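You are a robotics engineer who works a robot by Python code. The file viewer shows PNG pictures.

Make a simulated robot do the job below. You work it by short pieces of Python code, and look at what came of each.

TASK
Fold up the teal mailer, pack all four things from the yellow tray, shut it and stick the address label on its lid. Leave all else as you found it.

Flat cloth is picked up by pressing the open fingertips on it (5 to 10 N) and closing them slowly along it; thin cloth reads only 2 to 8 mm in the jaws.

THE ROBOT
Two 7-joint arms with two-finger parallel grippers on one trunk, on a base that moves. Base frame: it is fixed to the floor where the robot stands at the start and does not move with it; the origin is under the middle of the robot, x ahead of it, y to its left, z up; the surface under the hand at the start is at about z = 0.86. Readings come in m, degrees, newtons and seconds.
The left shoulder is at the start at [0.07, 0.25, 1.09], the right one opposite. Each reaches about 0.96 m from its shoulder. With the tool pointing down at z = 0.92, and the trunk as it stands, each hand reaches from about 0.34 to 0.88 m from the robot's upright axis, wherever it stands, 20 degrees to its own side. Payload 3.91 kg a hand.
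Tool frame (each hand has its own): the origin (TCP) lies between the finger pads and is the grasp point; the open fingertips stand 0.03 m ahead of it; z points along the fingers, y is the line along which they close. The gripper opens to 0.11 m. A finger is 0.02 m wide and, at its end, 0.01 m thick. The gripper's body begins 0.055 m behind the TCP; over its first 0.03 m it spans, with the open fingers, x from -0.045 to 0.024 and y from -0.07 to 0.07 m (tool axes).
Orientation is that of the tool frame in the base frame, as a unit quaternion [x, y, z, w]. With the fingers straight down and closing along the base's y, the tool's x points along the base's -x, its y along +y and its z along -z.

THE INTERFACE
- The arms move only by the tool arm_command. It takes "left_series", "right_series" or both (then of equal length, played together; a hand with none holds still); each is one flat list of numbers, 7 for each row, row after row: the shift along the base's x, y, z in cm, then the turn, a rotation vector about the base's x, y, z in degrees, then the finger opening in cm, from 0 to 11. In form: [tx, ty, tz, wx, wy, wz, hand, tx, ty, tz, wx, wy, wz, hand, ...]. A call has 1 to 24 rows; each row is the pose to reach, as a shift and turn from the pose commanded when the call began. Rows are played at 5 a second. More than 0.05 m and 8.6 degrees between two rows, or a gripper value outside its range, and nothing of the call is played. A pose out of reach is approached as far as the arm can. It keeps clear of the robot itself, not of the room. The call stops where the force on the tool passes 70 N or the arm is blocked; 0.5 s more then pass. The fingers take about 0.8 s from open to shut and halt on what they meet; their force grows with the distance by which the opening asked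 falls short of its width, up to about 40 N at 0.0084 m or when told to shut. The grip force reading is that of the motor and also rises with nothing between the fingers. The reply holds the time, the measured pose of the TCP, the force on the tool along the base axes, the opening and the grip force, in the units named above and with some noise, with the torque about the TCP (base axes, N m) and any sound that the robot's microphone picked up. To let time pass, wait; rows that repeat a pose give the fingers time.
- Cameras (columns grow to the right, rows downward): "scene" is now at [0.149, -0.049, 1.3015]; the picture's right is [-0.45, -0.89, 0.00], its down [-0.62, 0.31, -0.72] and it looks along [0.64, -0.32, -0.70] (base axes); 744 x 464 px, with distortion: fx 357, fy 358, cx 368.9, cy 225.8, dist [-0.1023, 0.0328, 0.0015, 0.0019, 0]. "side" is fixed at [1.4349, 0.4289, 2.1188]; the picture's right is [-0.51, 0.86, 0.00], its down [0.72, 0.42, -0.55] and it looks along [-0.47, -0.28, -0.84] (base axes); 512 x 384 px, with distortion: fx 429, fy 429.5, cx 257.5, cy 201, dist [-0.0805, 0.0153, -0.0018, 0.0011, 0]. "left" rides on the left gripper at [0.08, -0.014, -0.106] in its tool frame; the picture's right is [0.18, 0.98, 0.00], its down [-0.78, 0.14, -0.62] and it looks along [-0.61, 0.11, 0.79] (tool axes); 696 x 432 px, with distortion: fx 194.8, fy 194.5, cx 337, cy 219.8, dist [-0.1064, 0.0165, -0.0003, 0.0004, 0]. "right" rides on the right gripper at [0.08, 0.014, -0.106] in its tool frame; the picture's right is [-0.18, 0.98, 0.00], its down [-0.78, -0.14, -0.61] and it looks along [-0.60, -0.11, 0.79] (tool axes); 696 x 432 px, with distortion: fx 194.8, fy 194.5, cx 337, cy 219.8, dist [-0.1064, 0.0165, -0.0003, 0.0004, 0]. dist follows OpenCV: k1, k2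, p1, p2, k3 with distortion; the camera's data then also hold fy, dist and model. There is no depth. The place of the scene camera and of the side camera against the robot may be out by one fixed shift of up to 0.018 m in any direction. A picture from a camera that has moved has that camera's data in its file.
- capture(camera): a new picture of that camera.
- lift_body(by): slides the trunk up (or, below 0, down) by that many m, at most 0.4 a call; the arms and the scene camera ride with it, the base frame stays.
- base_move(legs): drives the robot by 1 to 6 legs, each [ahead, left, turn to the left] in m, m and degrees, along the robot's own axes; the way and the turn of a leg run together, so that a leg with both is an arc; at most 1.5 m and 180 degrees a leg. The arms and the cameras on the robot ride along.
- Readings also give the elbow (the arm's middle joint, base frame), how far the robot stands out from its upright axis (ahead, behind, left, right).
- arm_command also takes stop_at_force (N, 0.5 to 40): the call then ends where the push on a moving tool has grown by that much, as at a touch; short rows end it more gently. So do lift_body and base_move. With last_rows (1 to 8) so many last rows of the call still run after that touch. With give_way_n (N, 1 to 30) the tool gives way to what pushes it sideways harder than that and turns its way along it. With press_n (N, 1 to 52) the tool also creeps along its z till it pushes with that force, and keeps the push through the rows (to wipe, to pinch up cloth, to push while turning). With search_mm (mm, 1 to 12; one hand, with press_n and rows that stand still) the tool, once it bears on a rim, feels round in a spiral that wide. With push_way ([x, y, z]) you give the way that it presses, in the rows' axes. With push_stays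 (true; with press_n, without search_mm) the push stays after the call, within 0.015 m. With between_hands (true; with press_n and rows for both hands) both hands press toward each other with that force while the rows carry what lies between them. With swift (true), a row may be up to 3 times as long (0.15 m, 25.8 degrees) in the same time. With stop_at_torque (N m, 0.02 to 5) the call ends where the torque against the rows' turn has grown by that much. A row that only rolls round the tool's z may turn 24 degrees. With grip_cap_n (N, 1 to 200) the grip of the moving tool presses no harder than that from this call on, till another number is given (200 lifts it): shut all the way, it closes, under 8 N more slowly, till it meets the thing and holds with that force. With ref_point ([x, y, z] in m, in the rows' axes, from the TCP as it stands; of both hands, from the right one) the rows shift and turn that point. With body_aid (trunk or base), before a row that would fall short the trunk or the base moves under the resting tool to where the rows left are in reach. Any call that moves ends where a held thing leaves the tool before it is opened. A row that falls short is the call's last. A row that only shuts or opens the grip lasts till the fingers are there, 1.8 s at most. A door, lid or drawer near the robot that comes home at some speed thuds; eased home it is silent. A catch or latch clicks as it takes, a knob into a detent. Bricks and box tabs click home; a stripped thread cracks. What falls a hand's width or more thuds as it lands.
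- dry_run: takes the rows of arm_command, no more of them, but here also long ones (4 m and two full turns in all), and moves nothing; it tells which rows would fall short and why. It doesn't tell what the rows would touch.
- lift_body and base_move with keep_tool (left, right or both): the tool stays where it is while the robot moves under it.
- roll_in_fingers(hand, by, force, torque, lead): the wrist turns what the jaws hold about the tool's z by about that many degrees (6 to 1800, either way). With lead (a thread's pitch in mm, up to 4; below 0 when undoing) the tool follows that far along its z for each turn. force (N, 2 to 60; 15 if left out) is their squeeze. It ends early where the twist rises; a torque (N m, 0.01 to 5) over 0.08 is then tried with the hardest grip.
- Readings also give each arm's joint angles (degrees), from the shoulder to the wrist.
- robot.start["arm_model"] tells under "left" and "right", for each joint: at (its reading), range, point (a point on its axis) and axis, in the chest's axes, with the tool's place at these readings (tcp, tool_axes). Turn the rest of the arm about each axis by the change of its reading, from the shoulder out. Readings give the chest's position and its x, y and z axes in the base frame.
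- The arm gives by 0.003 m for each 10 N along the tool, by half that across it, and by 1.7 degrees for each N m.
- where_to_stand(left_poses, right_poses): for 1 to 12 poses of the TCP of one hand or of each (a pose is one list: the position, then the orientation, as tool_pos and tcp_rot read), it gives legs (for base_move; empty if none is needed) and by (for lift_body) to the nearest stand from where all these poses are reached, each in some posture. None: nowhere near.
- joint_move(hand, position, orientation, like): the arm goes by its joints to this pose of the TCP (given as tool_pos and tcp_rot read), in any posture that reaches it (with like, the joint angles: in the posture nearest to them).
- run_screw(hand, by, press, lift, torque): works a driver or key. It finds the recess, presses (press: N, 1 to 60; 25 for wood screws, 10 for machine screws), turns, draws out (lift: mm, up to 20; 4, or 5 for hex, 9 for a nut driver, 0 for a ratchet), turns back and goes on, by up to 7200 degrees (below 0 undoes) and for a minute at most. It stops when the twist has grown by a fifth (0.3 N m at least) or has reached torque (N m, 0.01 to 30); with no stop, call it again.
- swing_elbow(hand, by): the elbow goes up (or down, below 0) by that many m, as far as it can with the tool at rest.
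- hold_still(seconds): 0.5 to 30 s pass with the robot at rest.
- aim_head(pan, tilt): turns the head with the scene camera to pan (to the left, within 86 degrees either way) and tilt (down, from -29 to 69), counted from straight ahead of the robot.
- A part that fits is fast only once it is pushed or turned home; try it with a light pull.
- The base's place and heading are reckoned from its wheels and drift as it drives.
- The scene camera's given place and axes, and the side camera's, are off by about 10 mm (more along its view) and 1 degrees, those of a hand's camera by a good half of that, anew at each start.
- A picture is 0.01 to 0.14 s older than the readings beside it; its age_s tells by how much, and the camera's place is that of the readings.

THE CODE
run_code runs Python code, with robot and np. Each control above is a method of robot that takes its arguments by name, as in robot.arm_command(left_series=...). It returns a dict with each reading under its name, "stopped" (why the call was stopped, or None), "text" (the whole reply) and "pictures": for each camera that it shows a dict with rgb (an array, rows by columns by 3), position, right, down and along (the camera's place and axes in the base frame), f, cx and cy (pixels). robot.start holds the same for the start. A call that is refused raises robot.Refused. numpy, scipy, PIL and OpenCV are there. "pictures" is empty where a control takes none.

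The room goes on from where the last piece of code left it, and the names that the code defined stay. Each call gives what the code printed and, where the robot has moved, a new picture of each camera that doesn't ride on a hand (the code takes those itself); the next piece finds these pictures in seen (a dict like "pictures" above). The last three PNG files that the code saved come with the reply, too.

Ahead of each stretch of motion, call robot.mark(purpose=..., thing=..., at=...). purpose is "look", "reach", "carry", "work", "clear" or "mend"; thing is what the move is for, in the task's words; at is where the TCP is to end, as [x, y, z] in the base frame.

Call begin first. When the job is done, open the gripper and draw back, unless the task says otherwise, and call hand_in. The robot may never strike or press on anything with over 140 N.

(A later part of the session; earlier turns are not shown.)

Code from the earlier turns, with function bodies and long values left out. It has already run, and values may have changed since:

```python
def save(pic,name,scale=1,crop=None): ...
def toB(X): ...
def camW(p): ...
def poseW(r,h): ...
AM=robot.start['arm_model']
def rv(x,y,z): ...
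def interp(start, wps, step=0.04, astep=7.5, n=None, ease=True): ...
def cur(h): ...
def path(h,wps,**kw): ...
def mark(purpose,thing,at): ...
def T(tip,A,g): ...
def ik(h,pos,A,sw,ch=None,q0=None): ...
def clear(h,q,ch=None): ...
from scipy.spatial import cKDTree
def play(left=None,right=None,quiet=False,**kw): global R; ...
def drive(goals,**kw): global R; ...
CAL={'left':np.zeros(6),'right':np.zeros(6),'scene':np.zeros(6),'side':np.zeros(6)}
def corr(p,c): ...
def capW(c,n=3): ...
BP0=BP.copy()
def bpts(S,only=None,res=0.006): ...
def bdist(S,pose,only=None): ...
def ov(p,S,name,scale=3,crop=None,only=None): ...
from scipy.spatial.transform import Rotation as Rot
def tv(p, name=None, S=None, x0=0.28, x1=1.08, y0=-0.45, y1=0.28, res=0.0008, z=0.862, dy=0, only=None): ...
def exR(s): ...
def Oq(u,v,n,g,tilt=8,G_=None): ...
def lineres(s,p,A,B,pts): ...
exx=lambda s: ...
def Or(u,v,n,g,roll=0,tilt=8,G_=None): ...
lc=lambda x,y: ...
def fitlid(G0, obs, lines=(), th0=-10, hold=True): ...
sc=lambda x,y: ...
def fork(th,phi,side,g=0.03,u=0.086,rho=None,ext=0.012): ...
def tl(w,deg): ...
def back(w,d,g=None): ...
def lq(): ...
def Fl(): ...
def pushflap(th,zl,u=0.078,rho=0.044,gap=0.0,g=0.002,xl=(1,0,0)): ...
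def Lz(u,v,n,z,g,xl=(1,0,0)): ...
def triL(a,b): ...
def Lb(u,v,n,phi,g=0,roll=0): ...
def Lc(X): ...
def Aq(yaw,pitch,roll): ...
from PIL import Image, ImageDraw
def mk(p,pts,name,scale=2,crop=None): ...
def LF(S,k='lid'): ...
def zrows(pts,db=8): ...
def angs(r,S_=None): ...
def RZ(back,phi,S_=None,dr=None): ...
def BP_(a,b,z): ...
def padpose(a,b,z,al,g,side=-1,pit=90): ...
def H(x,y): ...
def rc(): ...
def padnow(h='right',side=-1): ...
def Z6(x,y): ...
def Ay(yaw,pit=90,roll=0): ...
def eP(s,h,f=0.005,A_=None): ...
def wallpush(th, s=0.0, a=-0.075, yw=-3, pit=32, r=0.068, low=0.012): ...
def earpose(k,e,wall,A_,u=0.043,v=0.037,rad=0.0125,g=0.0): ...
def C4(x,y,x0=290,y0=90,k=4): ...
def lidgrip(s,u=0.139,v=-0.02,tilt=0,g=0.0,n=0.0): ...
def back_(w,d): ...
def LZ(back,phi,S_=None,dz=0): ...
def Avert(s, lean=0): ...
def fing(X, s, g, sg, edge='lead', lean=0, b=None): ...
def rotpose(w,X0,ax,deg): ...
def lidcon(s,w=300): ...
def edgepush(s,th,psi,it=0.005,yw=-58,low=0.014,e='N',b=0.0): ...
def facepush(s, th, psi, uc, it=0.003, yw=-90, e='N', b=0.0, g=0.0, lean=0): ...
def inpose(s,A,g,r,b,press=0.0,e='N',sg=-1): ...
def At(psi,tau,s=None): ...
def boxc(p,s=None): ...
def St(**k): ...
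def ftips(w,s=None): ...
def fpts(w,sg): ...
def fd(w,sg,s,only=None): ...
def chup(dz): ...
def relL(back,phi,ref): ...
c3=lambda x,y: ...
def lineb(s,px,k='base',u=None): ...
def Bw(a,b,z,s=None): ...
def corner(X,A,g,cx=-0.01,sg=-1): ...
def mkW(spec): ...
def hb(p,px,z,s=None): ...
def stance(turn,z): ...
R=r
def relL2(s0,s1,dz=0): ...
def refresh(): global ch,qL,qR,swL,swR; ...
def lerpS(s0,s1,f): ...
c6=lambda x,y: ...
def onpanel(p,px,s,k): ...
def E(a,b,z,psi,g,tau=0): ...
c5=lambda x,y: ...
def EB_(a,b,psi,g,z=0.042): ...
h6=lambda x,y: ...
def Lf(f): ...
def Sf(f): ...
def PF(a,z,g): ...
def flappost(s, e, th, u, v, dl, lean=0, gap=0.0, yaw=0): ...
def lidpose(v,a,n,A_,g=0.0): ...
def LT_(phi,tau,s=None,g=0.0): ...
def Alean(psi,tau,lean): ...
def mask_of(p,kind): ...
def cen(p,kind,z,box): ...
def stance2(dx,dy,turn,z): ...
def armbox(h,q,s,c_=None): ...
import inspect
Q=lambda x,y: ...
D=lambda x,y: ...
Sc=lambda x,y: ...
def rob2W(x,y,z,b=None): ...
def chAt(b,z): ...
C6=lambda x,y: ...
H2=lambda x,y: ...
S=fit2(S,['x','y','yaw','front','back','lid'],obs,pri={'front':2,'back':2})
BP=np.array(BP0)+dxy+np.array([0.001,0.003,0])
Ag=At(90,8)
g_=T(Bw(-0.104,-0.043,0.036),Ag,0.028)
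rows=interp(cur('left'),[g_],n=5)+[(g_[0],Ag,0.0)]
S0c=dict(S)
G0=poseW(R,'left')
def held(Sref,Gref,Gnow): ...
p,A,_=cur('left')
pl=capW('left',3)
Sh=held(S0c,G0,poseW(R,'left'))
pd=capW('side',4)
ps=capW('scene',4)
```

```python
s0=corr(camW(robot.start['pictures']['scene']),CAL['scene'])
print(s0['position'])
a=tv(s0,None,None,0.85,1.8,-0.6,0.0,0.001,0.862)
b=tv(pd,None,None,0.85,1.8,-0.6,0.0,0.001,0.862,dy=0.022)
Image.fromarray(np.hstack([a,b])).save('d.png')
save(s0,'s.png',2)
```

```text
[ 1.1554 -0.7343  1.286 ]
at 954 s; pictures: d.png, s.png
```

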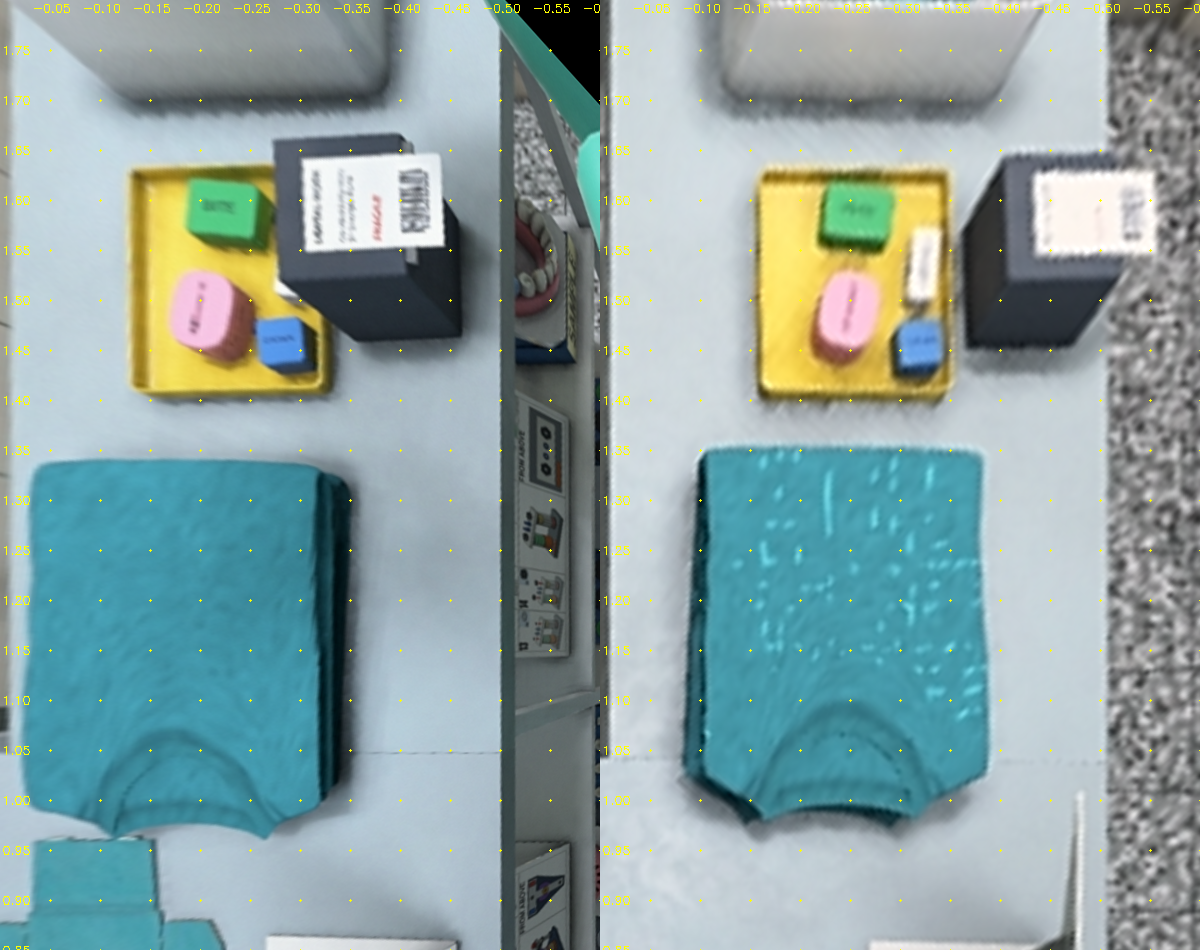

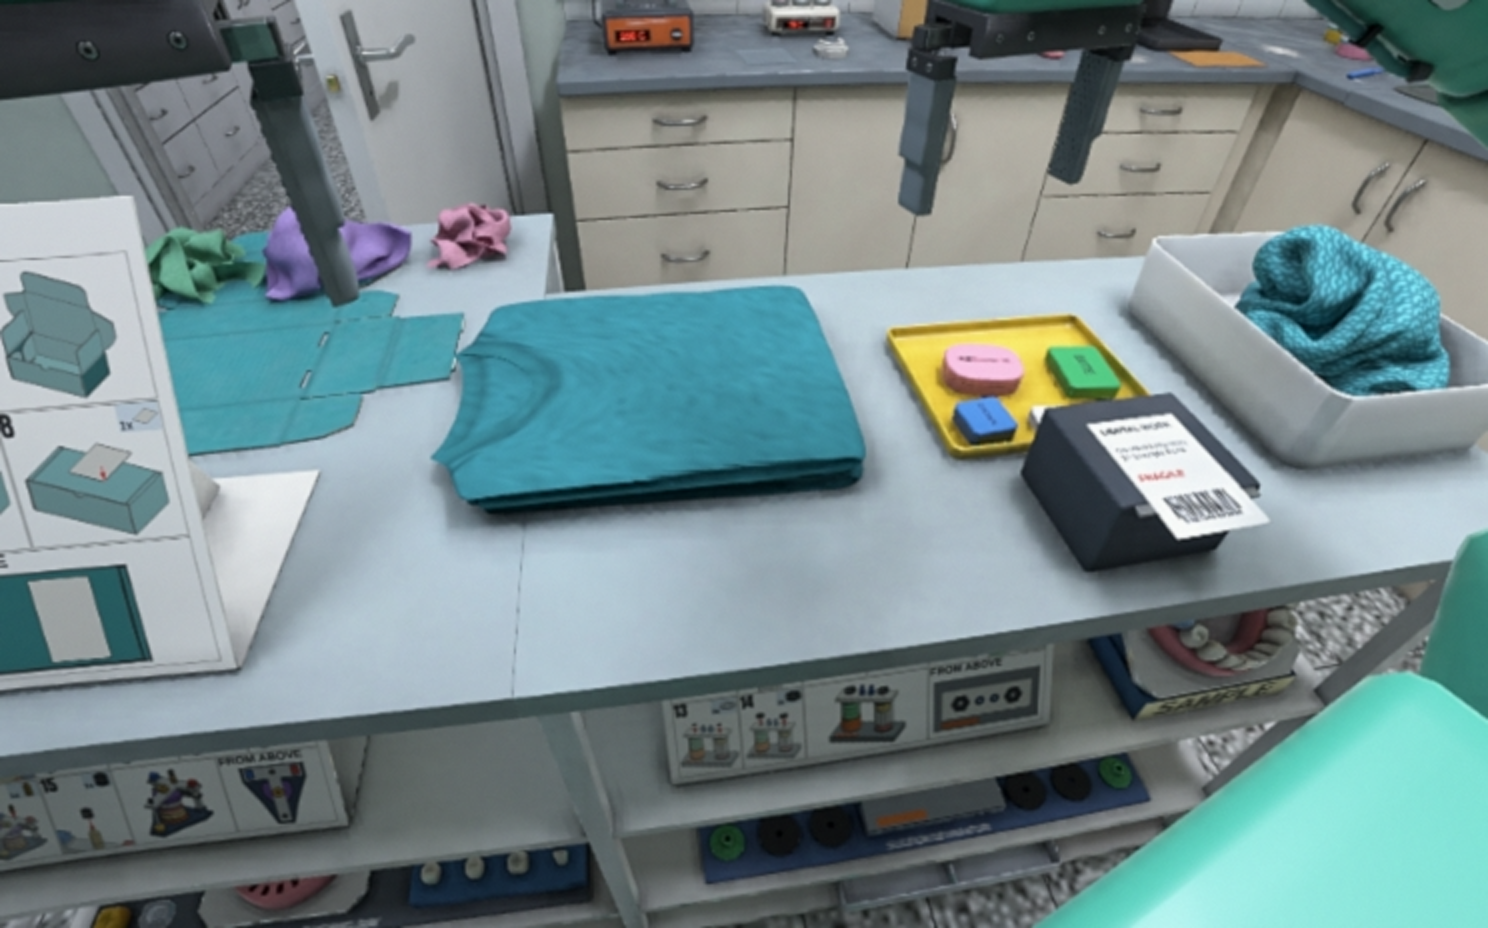

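```python
bT=np.array([1.25,-0.95,90]); St_=dict(S0c,x=1.23,y=-0.428,yaw=0)
for zc in (1.33,1.25):
    ch=chAt(bT,zc)
    w=T(Bw(-0.104,-0.043,0.036,St_),At(90,8,St_),0); q,e=ik('left',w[0],w[1],10,ch=ch,q0=[80,40,-100,120,80,-80,-100]); print('set',q.round(0),round(e,2),clear('left',q,ch)[0])
    for nm,p,yaw in (('green',(1.58,-0.23,0.868),90),('green',(1.58,-0.23,0.868),0),('blue',(1.45,-0.29,0.868),90),('white',(1.53,-0.3,0.868),0),('box',(1.2,-0.42,0.868),90),('box',(1.2,-0.42,0.868),0)):
        w=T(p,Aq(yaw,90,0),0); q,e=ik('right',w[0],w[1],10,ch=ch,q0=[80,50,-90,100,-90,80,60]); print(nm,yaw,q.round(0),round(e,2))
print(AM['right']['range'],AM['left']['range'])
p,A,_=cur('left')
top=T(rob2W(0.46,0.12,1.228),A,0)
rows=path('left',[(p+np.array([-0.01,0.012,0.15]),A,0),top])
q=None
for w in rows[::2]:
    q,e=ik('left',w[0],w[1],10,q0=q); s=held(S0c,G0,w[:2]); print(w[0],q.round(0),clear('left',q)[0],round(cKDTree(BP).query(bpts(s))[0].min(),3),armbox('left',q,s))
```

```text
set [  79.   35. -113.  114.   60.  -68.  -91.] 0.0 [0.201 0.177 0.246 0.205 0.25 ]
green 90 [ 74.  34. -99.  57. -92.  67.  25.] 0.0
green 0 [ 74.  34. -99.  57. -92.  67. 115.] 0.0
blue 90 [  76.   31. -104.   75.  -97.   67.   47.] 0.0
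white 0 [  74.   39. -101.   77.  -98.   67.  131.] 0.0
box 90 [  78.    7. -112.   85. -101.   66.   82.] 0.0
box 0 [  78.    7. -112.   85. -101.   66.  172.] 0.0
set [  87.   37. -109.  120.   69.  -73.  -91.] 0.0 [0.186 0.166 0.246 0.205 0.25 ]
green 90 [  81.   38. -100.   65.  -90.   73.   28.] 0.0
green 0 [  81.   38. -100.   65.  -90.   73.  118.] 0.0
blue 90 [  83.   33. -103.   81.  -93.   72.   49.] 0.0
white 0 [  82.   42. -102.   84.  -94.   72.  133.] 0.0
box 90 [  85.    9. -108.   91.  -96.   72.   83.] 0.0
box 0 [  79.   11. -101.   91. -101.   77.  172.] 0.06
[[-66.0, 170.0], [-23.0, 147.0], [-147.0, 147.0], [2.0, 144.0], [-164.0, 164.0], [-115.0, 115.0], [-172.0, 172.0]] [[-66.0, 170.0], [-23.0, 147.0], [-147.0, 147.0], [2.0, 144.0], [-164.0, 164.0], [-115.0, 115.0], [-172.0, 172.0]]
[ 0.4687 -0.1723  0.9967] [  86.   25. -106.   98.   81.  -80.  -22.] [0.393 0.055 0.06  0.069 0.16 ] 0.096 0.066
[ 0.4636 -0.1662  1.0737] [  93.   27. -104.  102.   87.  -85.  -22.] [0.417 0.107 0.083 0.067 0.173] 0.109 0.059
[ 0.4467 -0.1603  1.1466] [  99.   29. -101.  107.   93.  -90.  -20.] [0.438 0.171 0.131 0.107 0.21 ] 0.096 0.048
[ 0.4026 -0.1551  1.2101] [106.  32. -97. 114. 100. -94. -16.] [0.456 0.23  0.184 0.157 0.254] 0.104 0.03
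[ 0.3696 -0.1513  1.2577] [110.  33. -94. 118. 107. -97. -13.] [0.467 0.279 0.231 0.199 0.295] 0.121 0.017
at 954 s; pictures: none, as the robot has not moved
```

```python
p,A,_=cur('left')
w1=(p+np.array([-0.015,0.02,0.13]),rv(0,0,-6)@A,0)
top=T(rob2W(0.46,0.14,1.228),rv(0,0,-34)@A,0)
rows=path('left',[w1,top])
q=None
for w in rows:
    q,e=ik('left',w[0],w[1],10,q0=q); s=held(S0c,G0,w[:2]); print(w[0],q.round(0),clear('left',q)[0],round(cKDTree(BP).query(bpts(s))[0].min(),3),armbox('left',q,s))
```

```text
[ 0.4678 -0.171   0.9963] [  86.   25. -107.   98.   80.  -80.  -22.] [0.394 0.056 0.061 0.07  0.161] 0.096 0.066
[ 0.4635 -0.1651  1.0341] [  89.   27. -105.  101.   83.  -82.  -24.] [0.409 0.081 0.072 0.064 0.166] 0.111 0.066
[ 0.4591 -0.1593  1.0719] [  93.   28. -104.  104.   86.  -85.  -25.] [0.422 0.111 0.088 0.07  0.179] 0.103 0.063
[ 0.4538 -0.1535  1.1094] [  96.   30. -102.  106.   89.  -87.  -27.] [0.434 0.144 0.112 0.087 0.197] 0.084 0.062
[ 0.4346 -0.1484  1.1424] [  99.   32. -101.  111.   91.  -89.  -31.] [0.446 0.174 0.137 0.107 0.216] 0.065 0.064
[ 0.4153 -0.1432  1.1753] [ 103.   34. -100.  115.   94.  -90.  -36.] [0.457 0.206 0.165 0.13  0.237] 0.052 0.066
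[ 0.3961 -0.1381  1.2083] [106.  35. -98. 118.  97. -92. -40.] [0.466 0.239 0.196 0.157 0.26 ] 0.04 0.066
[ 0.3768 -0.1329  1.2412] [110.  37. -96. 121. 101. -93. -45.] [0.474 0.275 0.229 0.186 0.284] 0.047 0.066
[ 0.3672 -0.1303  1.2577] [112.  38. -95. 122. 103. -94. -48.] [0.477 0.293 0.246 0.202 0.297] 0.059 0.066
at 954 s; pictures: none, as the robot has not moved
```

```python
play(left=rows)
pl=capW('left',2); Sh=held(S0c,G0,poseW(R,'left')); ov(pl,Sh,'h.png',1.5); print(bpts(Sh).min(0),bpts(Sh).max(0)); print(R['stands out'] if 'stands out' in R else [k for k in R])
```

```text
t 955.8 stopped: None
  left tcp [ 0.3684 -0.131   1.2574] tip [ 0.3711 -0.1277  1.2277] z [ 0.09  0.11 -0.99] F [ 0.2 -0.3 -1.1] T [ 0.03  0.07 -0.03] w 0.0093 gf 14.3 
     elbow [0.29 0.22 1.43] [108.5, 38.3, -90.7, 122.5, 102.0, -97.0, -46.9]
  >> left joints allow a turn about the tool's z of: [120.0, -220.0]
[ 0.351  -0.2838  1.1897] [0.6445 0.0095 1.4268]
[0.605, 0.29, 0.549, 0.66]
at 956 s; pictures: scene, side, h.png
```

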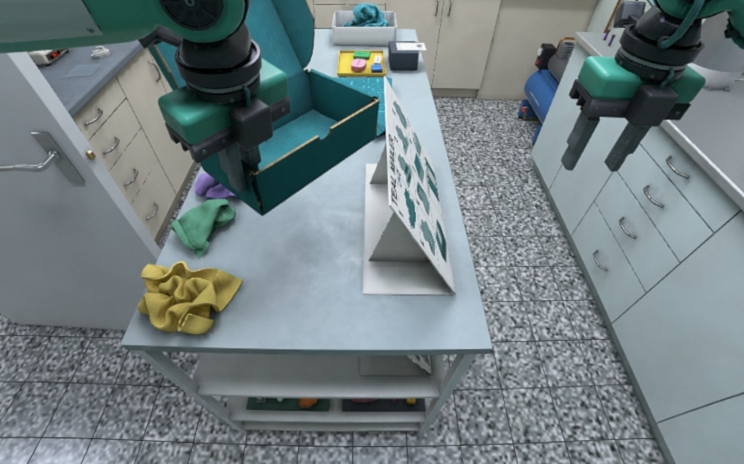

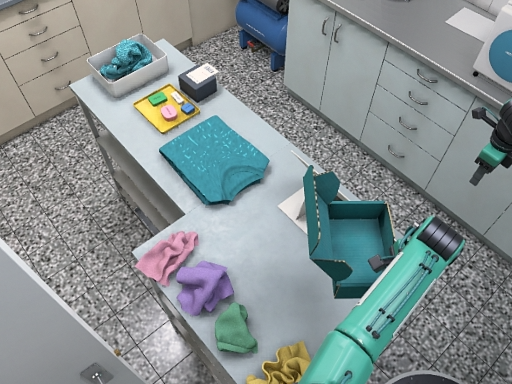

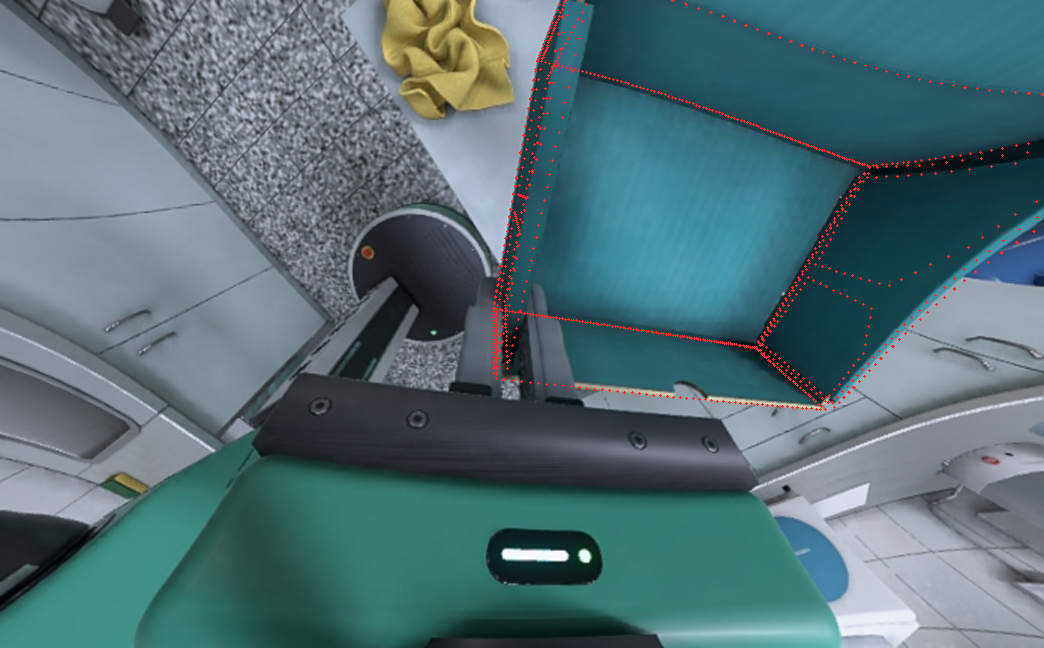

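```python
mark('carry','teal mailer',[1.126,-0.471,0.927])
drive([(-0.09,-0.484,0),(0.318,-0.894,90),(1.25,-0.94,90)])
ps=capW('scene',4); pd=capW('side',3); save(ps,'s.png',2); save(pd,'d.png',2.5)
```

```text
t 966.2 stopped: None
  left tcp [ 1.1065 -0.4883  1.258 ] tip [ 1.1032 -0.4855  1.2283] z [-0.11  0.09 -0.99] F [ 0.8  0.1 -1.4] T [-0.13  0.01  0.02] w 0.0093 gf 14.9 
     elbow [ 0.76 -0.56  1.43] [108.4, 38.3, -90.7, 122.6, 102.0, -97.0, -46.8]
  right tcp [ 1.5335 -0.4551  1.2572] tip [ 1.5334 -0.4551  1.2272] z [-0.  0. -1.] F [ 0.7  0.2 -0.7] T [ 0.02 -0.02 -0.05] w 0.0497 gf 0.2 
     elbow [ 1.83 -0.68  1.39] [105.5, 60.1, -89.5, 116.4, -76.9, 98.7, 57.6]
  >> cut short: leg 2
base [ 1.2341 -0.9496 89.    ]
at 966 s; pictures: scene, side, s.png, d.png
```

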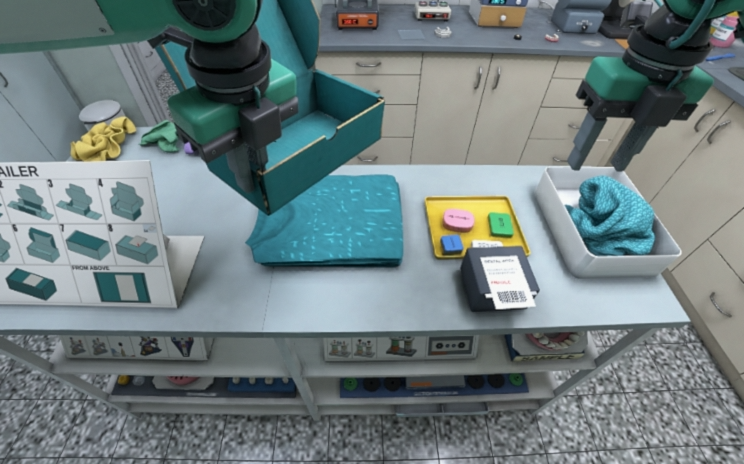

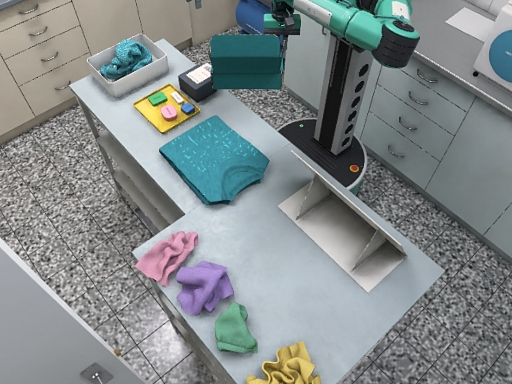

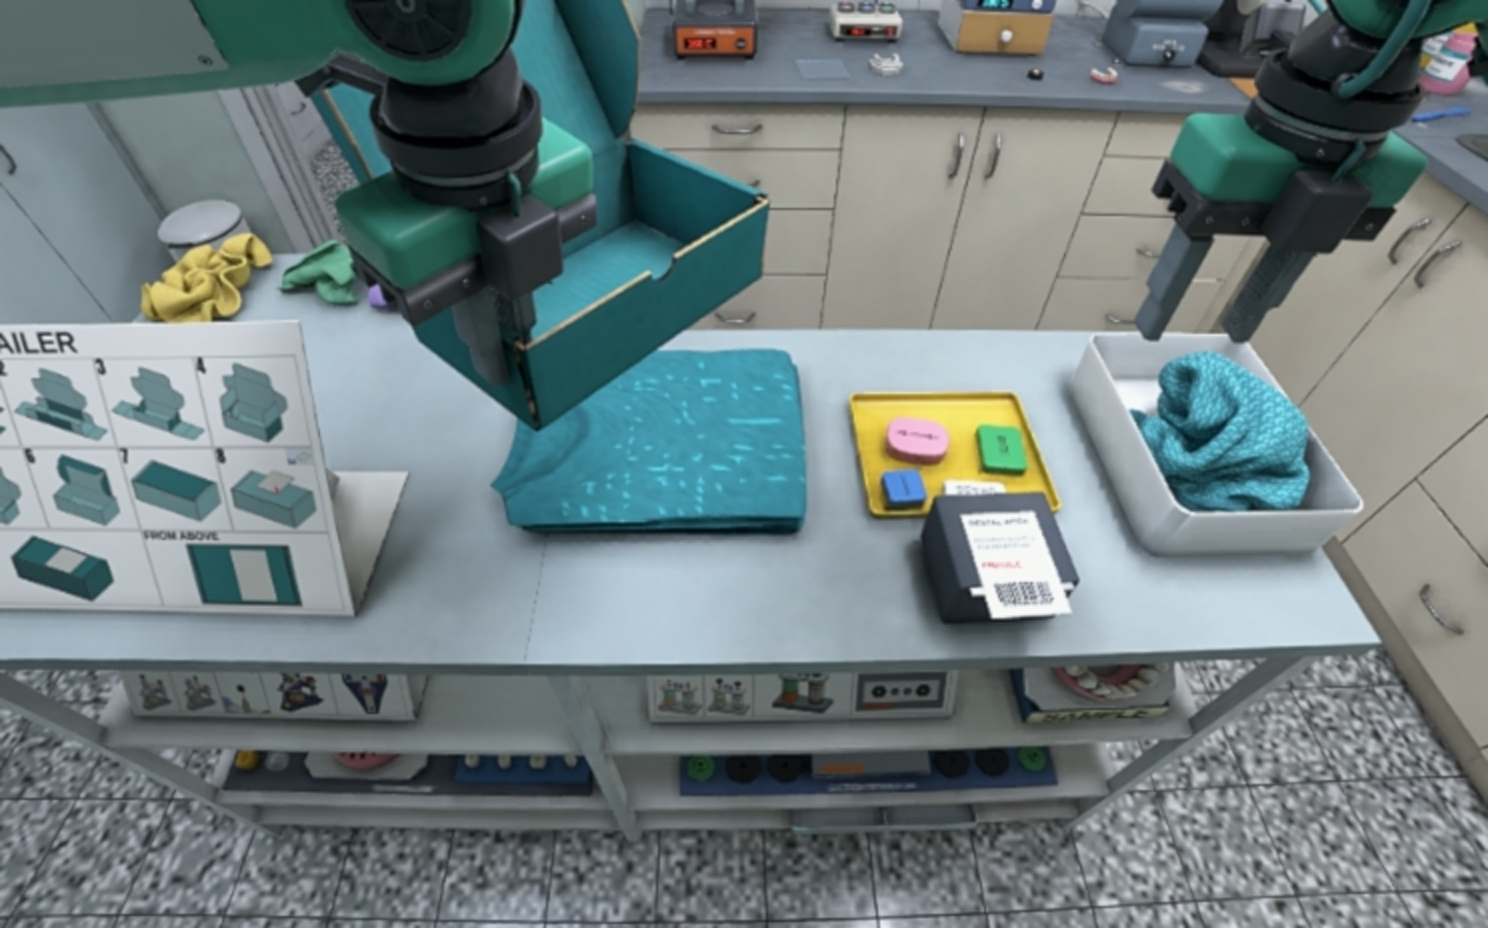

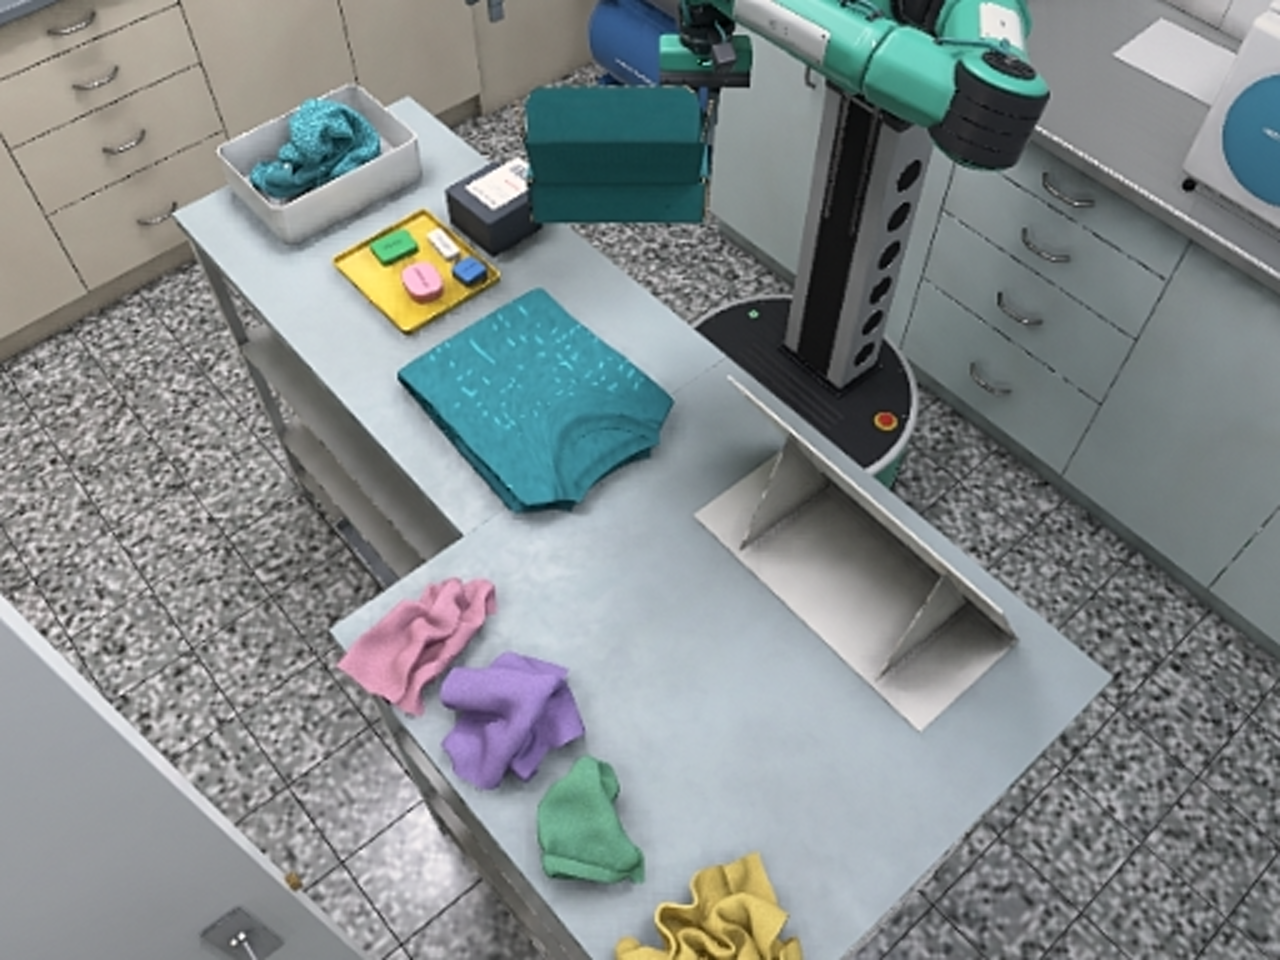

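```python
print([l for l in R['text'].split('\n') if not l.startswith(('left_','right_'))])
pr=capW('right',4); pl=capW('left',3)
a=tv(ps,None,None,0.80,1.8,-0.6,0.0,0.001,0.860)
b=tv(pr,None,None,0.80,1.8,-0.6,0.0,0.001,0.860)
Image.fromarray(np.hstack([a,b])).save('d.png'); save(pr,'h.png',2)
save(ps,'s.png',8,(410,185,550,325))
```

```text
['t: 966.2', 'trunk travel left (down, up): [-0.765, 0.175]', 'robot x, y, heading: [-0.0798, -0.0646, -19.0]', 'stands out: [0.604, 0.29, 0.549, 0.66]', 'chest position: [-0.0739, -0.0683, 1.3312]', 'chest axes: [[0.9454, -0.3258, -0.0036], [0.3258, 0.9455, 0.001], [0.003, -0.0022, 1.0]]', 'head pan, tilt: [0.0, 50.0]', 'cut short: leg 2']
at 966 s; pictures: d.png, h.png, s.png
```

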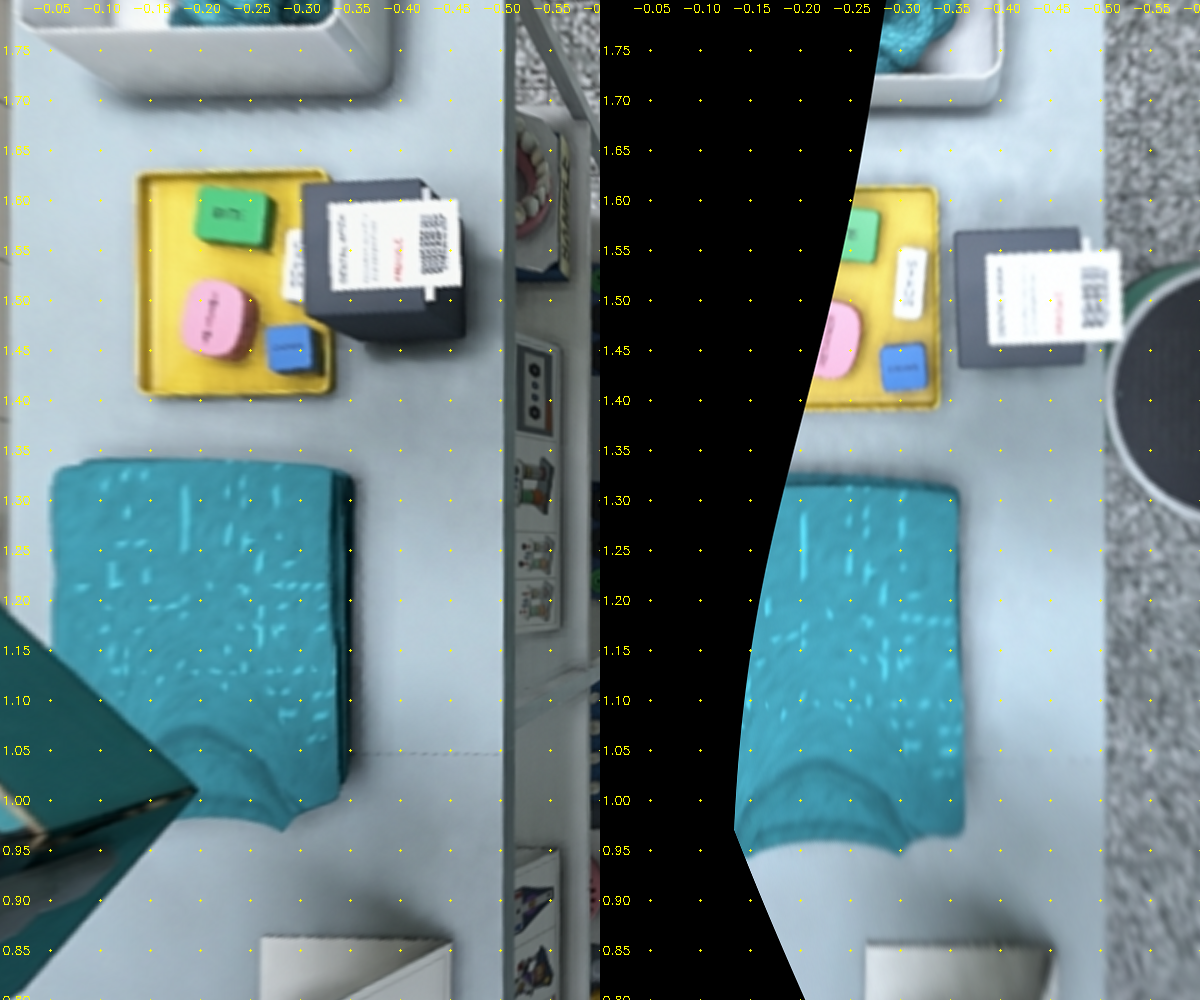

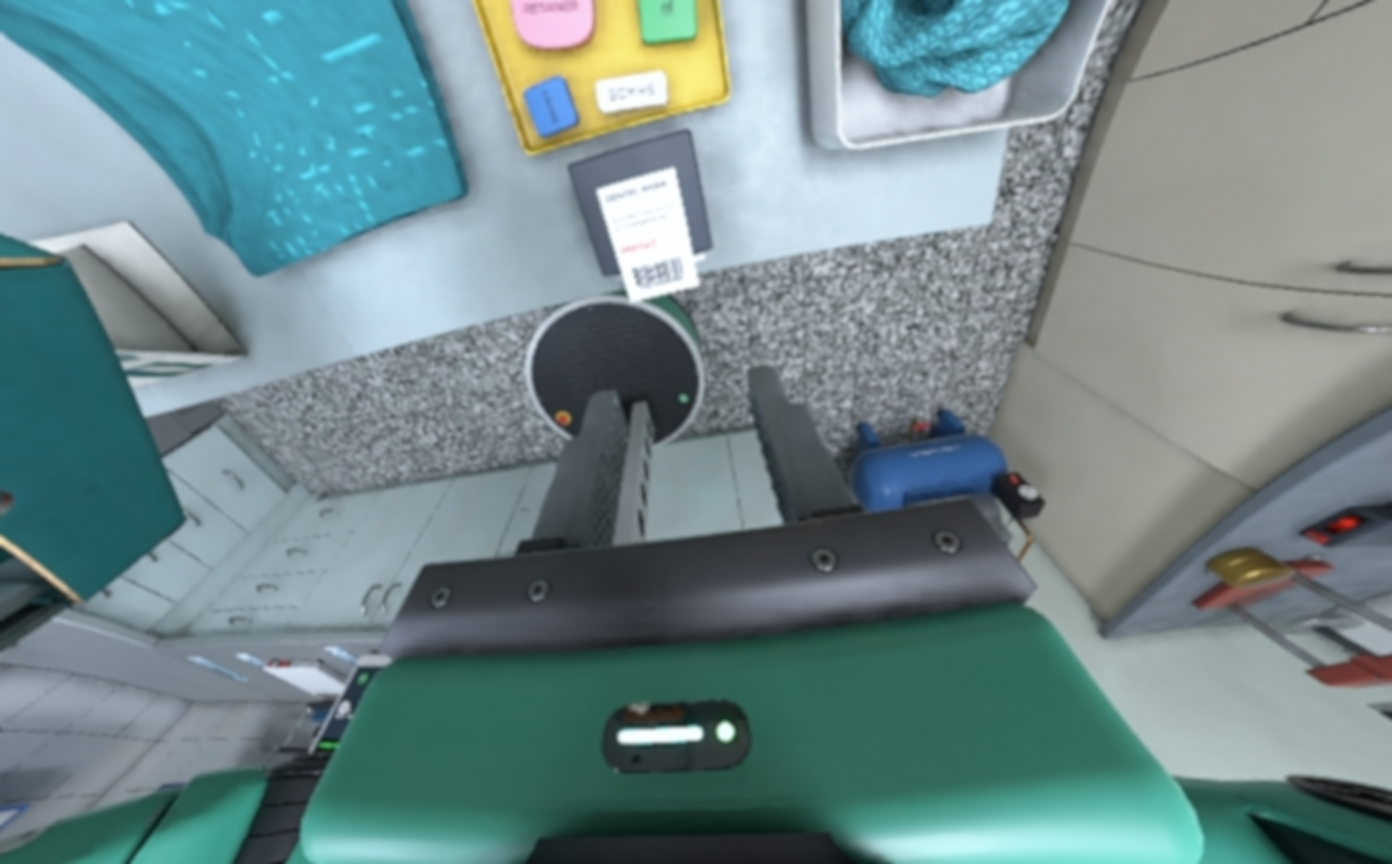

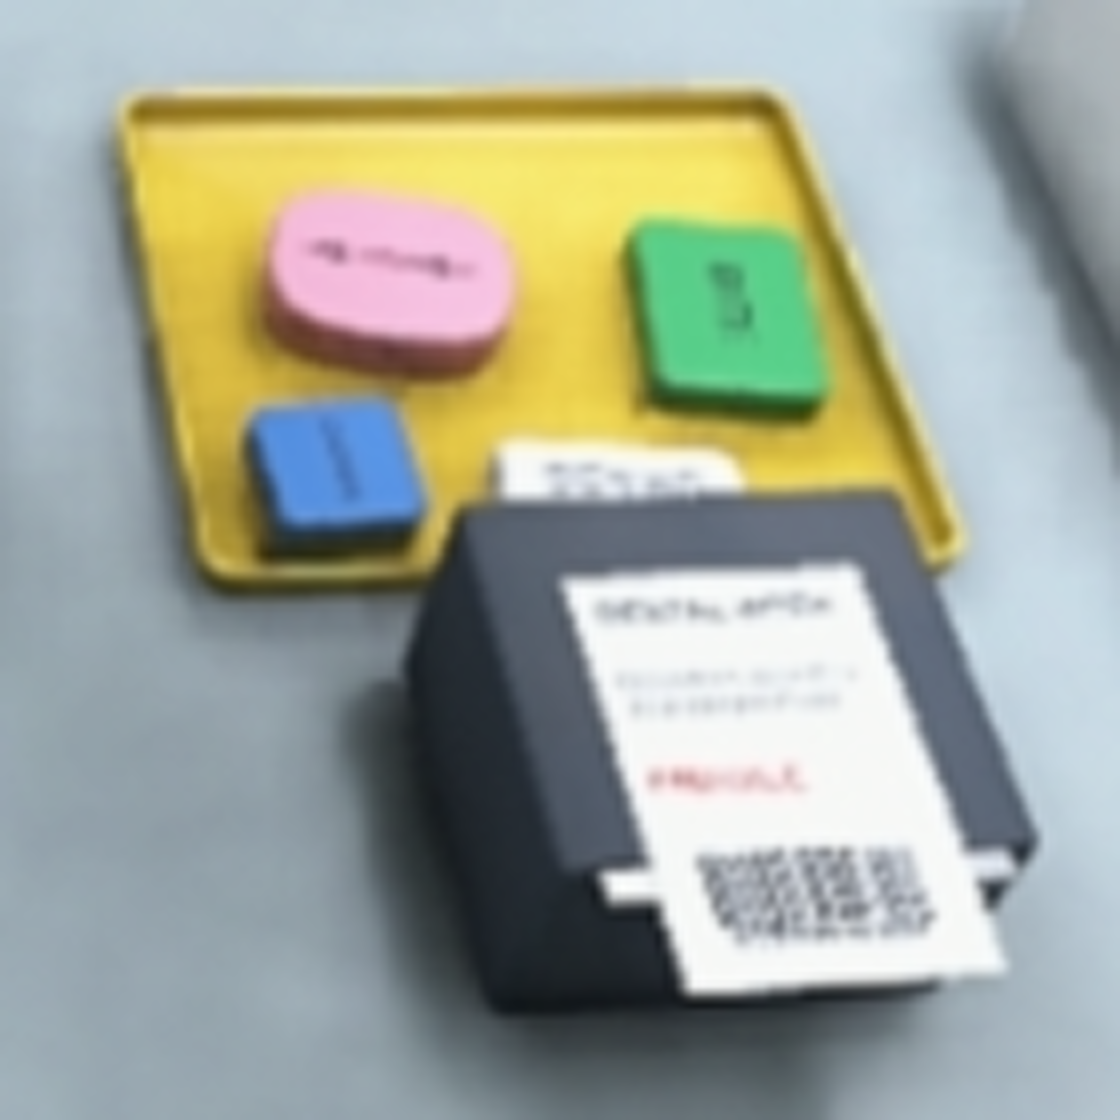

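```python
BP=np.array(BP0)+np.array([0.0,0.008,0])
St_=dict(S0c,x=1.21,y=-0.434,yaw=0.0)
Qd=rv(0,0,St_['yaw']-S0c['yaw']); oS=np.array([S0c['x'],S0c['y'],S0c['z']]); oT=np.array([St_['x'],St_['y'],St_['z']])
pT=oT+Qd@(G0[0]-oS); AT=Qd@G0[1]; print(pT,held(S0c,G0,(pT,AT)))
wl=[(pT+np.array([0,-0.004,0.12]),AT,0),(pT+np.array([0,-0.004,0.02]),AT,0)]
Ap=Aq(80,75,0); pinkc=np.array([1.468,-0.232,0.872])
wr=[T(pinkc-0.085*Ap[:,2],Ap,0.095)]
n=12
rl=path('left',wl,n=n); rr=path('right',wr,n=n)
ql=qr=None
for a,b in zip(rl,rr):
    ql,e=ik('left',a[0],a[1],10,q0=ql); qr,e2=ik('right',b[0],b[1],10,q0=qr); s=held(S0c,G0,a[:2])
    print(a[0],round(s['yaw']),ql.round(0),clear('left',ql)[0].min(),armbox('left',ql,s),'|',qr.round(0),bdist(s,b)[0],armbox('right',qr,s))
```

```text
[ 1.1076 -0.4808  0.9276] {'x': np.float64(1.21), 'y': np.float64(-0.434), 'yaw': np.float64(-2.429528544443335e-16), 'z': np.float64(0.8612), 'roll': np.float64(-7.513613453217372e-16), 'pitch': np.float64(-2.1650713559327875e-17), 'front': 86.92427099266109, 'back': 87.1887124430593, 'lid': -30.168311361836853, 'tuck': 44, 'dustN': 87, 'dustF': 87, 'eFN': 90, 'eFF': 90, 'eBN': 90, 'eBF': 90, 'sideN': 90, 'sideF': 90, 'innN': 180, 'innF': 180}
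[ 1.1066 -0.488   1.2447] 45 [111.  38. -96. 123. 101. -93. -50.] 0.309 0.066 | [ 120.   58. -111.  115.  -74.   87.   55.] 0.21 0.252
[ 1.1067 -0.4876  1.2182] 39 [108.  38. -97. 124.  97. -90. -55.] 0.293 0.066 | [ 116.   56. -109.  114.  -78.   85.   57.] 0.184 0.227
[ 1.1069 -0.4872  1.1917] 33 [106.  39. -99. 125.  93. -88. -61.] 0.278 0.066 | [ 111.   55. -108.  112.  -82.   83.   58.] 0.166 0.207
[ 1.107  -0.4867  1.1652] 27 [ 103.   39. -101.  126.   89.  -85.  -66.] 0.266 0.066 | [ 107.   53. -107.  110.  -86.   81.   59.] 0.148 0.191
[ 1.1071 -0.4863  1.1386] 21 [ 101.   39. -103.  126.   85.  -83.  -71.] 0.257 0.066 | [ 103.   51. -106.  108.  -90.   79.   60.] 0.133 0.184
[ 1.1072 -0.4858  1.1121] 15 [  98.   39. -104.  126.   81.  -81.  -77.] 0.251 0.066 | [  99.   49. -105.  105.  -93.   77.   61.] 0.13 0.176
[ 1.1074 -0.4854  1.0856] 9 [  95.   40. -106.  126.   77.  -78.  -82.] 0.239 0.066 | [  96.   47. -105.  103.  -97.   75.   62.] 0.123 0.149
[ 1.1075 -0.4849  1.0591] 3 [  92.   40. -107.  125.   74.  -76.  -88.] 0.226 0.066 | [  92.   45. -104.   99. -100.   72.   63.] 0.099 0.126
[ 1.1076 -0.4848  1.0291] 0 [  89.   39. -109.  124.   70.  -74.  -90.] 0.213 0.066 | [  90.   42. -104.   96. -103.   70.   64.] 0.086 0.115
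[ 1.1076 -0.4848  0.9965] 0 [  86.   39. -110.  122.   66.  -72.  -90.] 0.2 0.066 | [  87.   40. -104.   92. -105.   68.   64.] 0.08 0.111
[ 1.1076 -0.4848  0.9639] 0 [  82.   38. -112.  120.   62.  -70.  -90.] 0.188 0.066 | [  84.   37. -104.   87. -108.   66.   65.] 0.074 0.106
[ 1.1076 -0.4848  0.9476] 0 [  81.   37. -112.  119.   60.  -69.  -89.] 0.182 0.066 | [  83.   36. -104.   85. -109.   65.   65.] 0.071 0.104
at 966 s; pictures: none, as the robot has not moved
```

```python
rl=path('left',wl,n=14); rr=path('right',wr,n=14)
mark('carry','teal mailer',pT)
play(left=rl,right=rr)
pl=capW('left',3); pr=capW('right',4); ps=capW('scene',3)
Sh=held(S0c,G0,poseW(R,'left')); ov(pl,Sh,'hl.png',2); save(pr,'h.png',2); ov(ps,Sh,'s.png',4,(230,100,560,380))
```

```text
t 969.8 stopped: None
  left tcp [ 1.1068 -0.4848  0.9464] tip [ 1.1069 -0.4806  0.9167] z [ 0.    0.14 -0.99] F [ 0.5 -0.9 -1.5] T [-0.08  0.1  -0.03] w 0.0093 gf 14.9 
     elbow [ 0.76 -0.55  1.26] [78.7, 38.2, -110.3, 119.3, 59.1, -70.8, -90.0]
  right tcp [ 1.4613 -0.2629  0.9839] tip [ 1.4628 -0.2553  0.9549] z [ 0.05  0.25 -0.97] F [ 0.1 -0.2  0.1] T [-0.03 -0.02  0.  ] w 0.0952 gf 0.0 
     elbow [ 1.71 -0.55  1.28] [80.9, 36.4, -100.6, 86.1, -111.0, 66.8, 65.3]
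  >> left joints allow a turn about the tool's z of: [100.0, -310.0]
  >> right joints allow a turn about the tool's z of: [110.0, -240.0]
at 970 s; pictures: scene, side, hl.png, h.png, s.png
```

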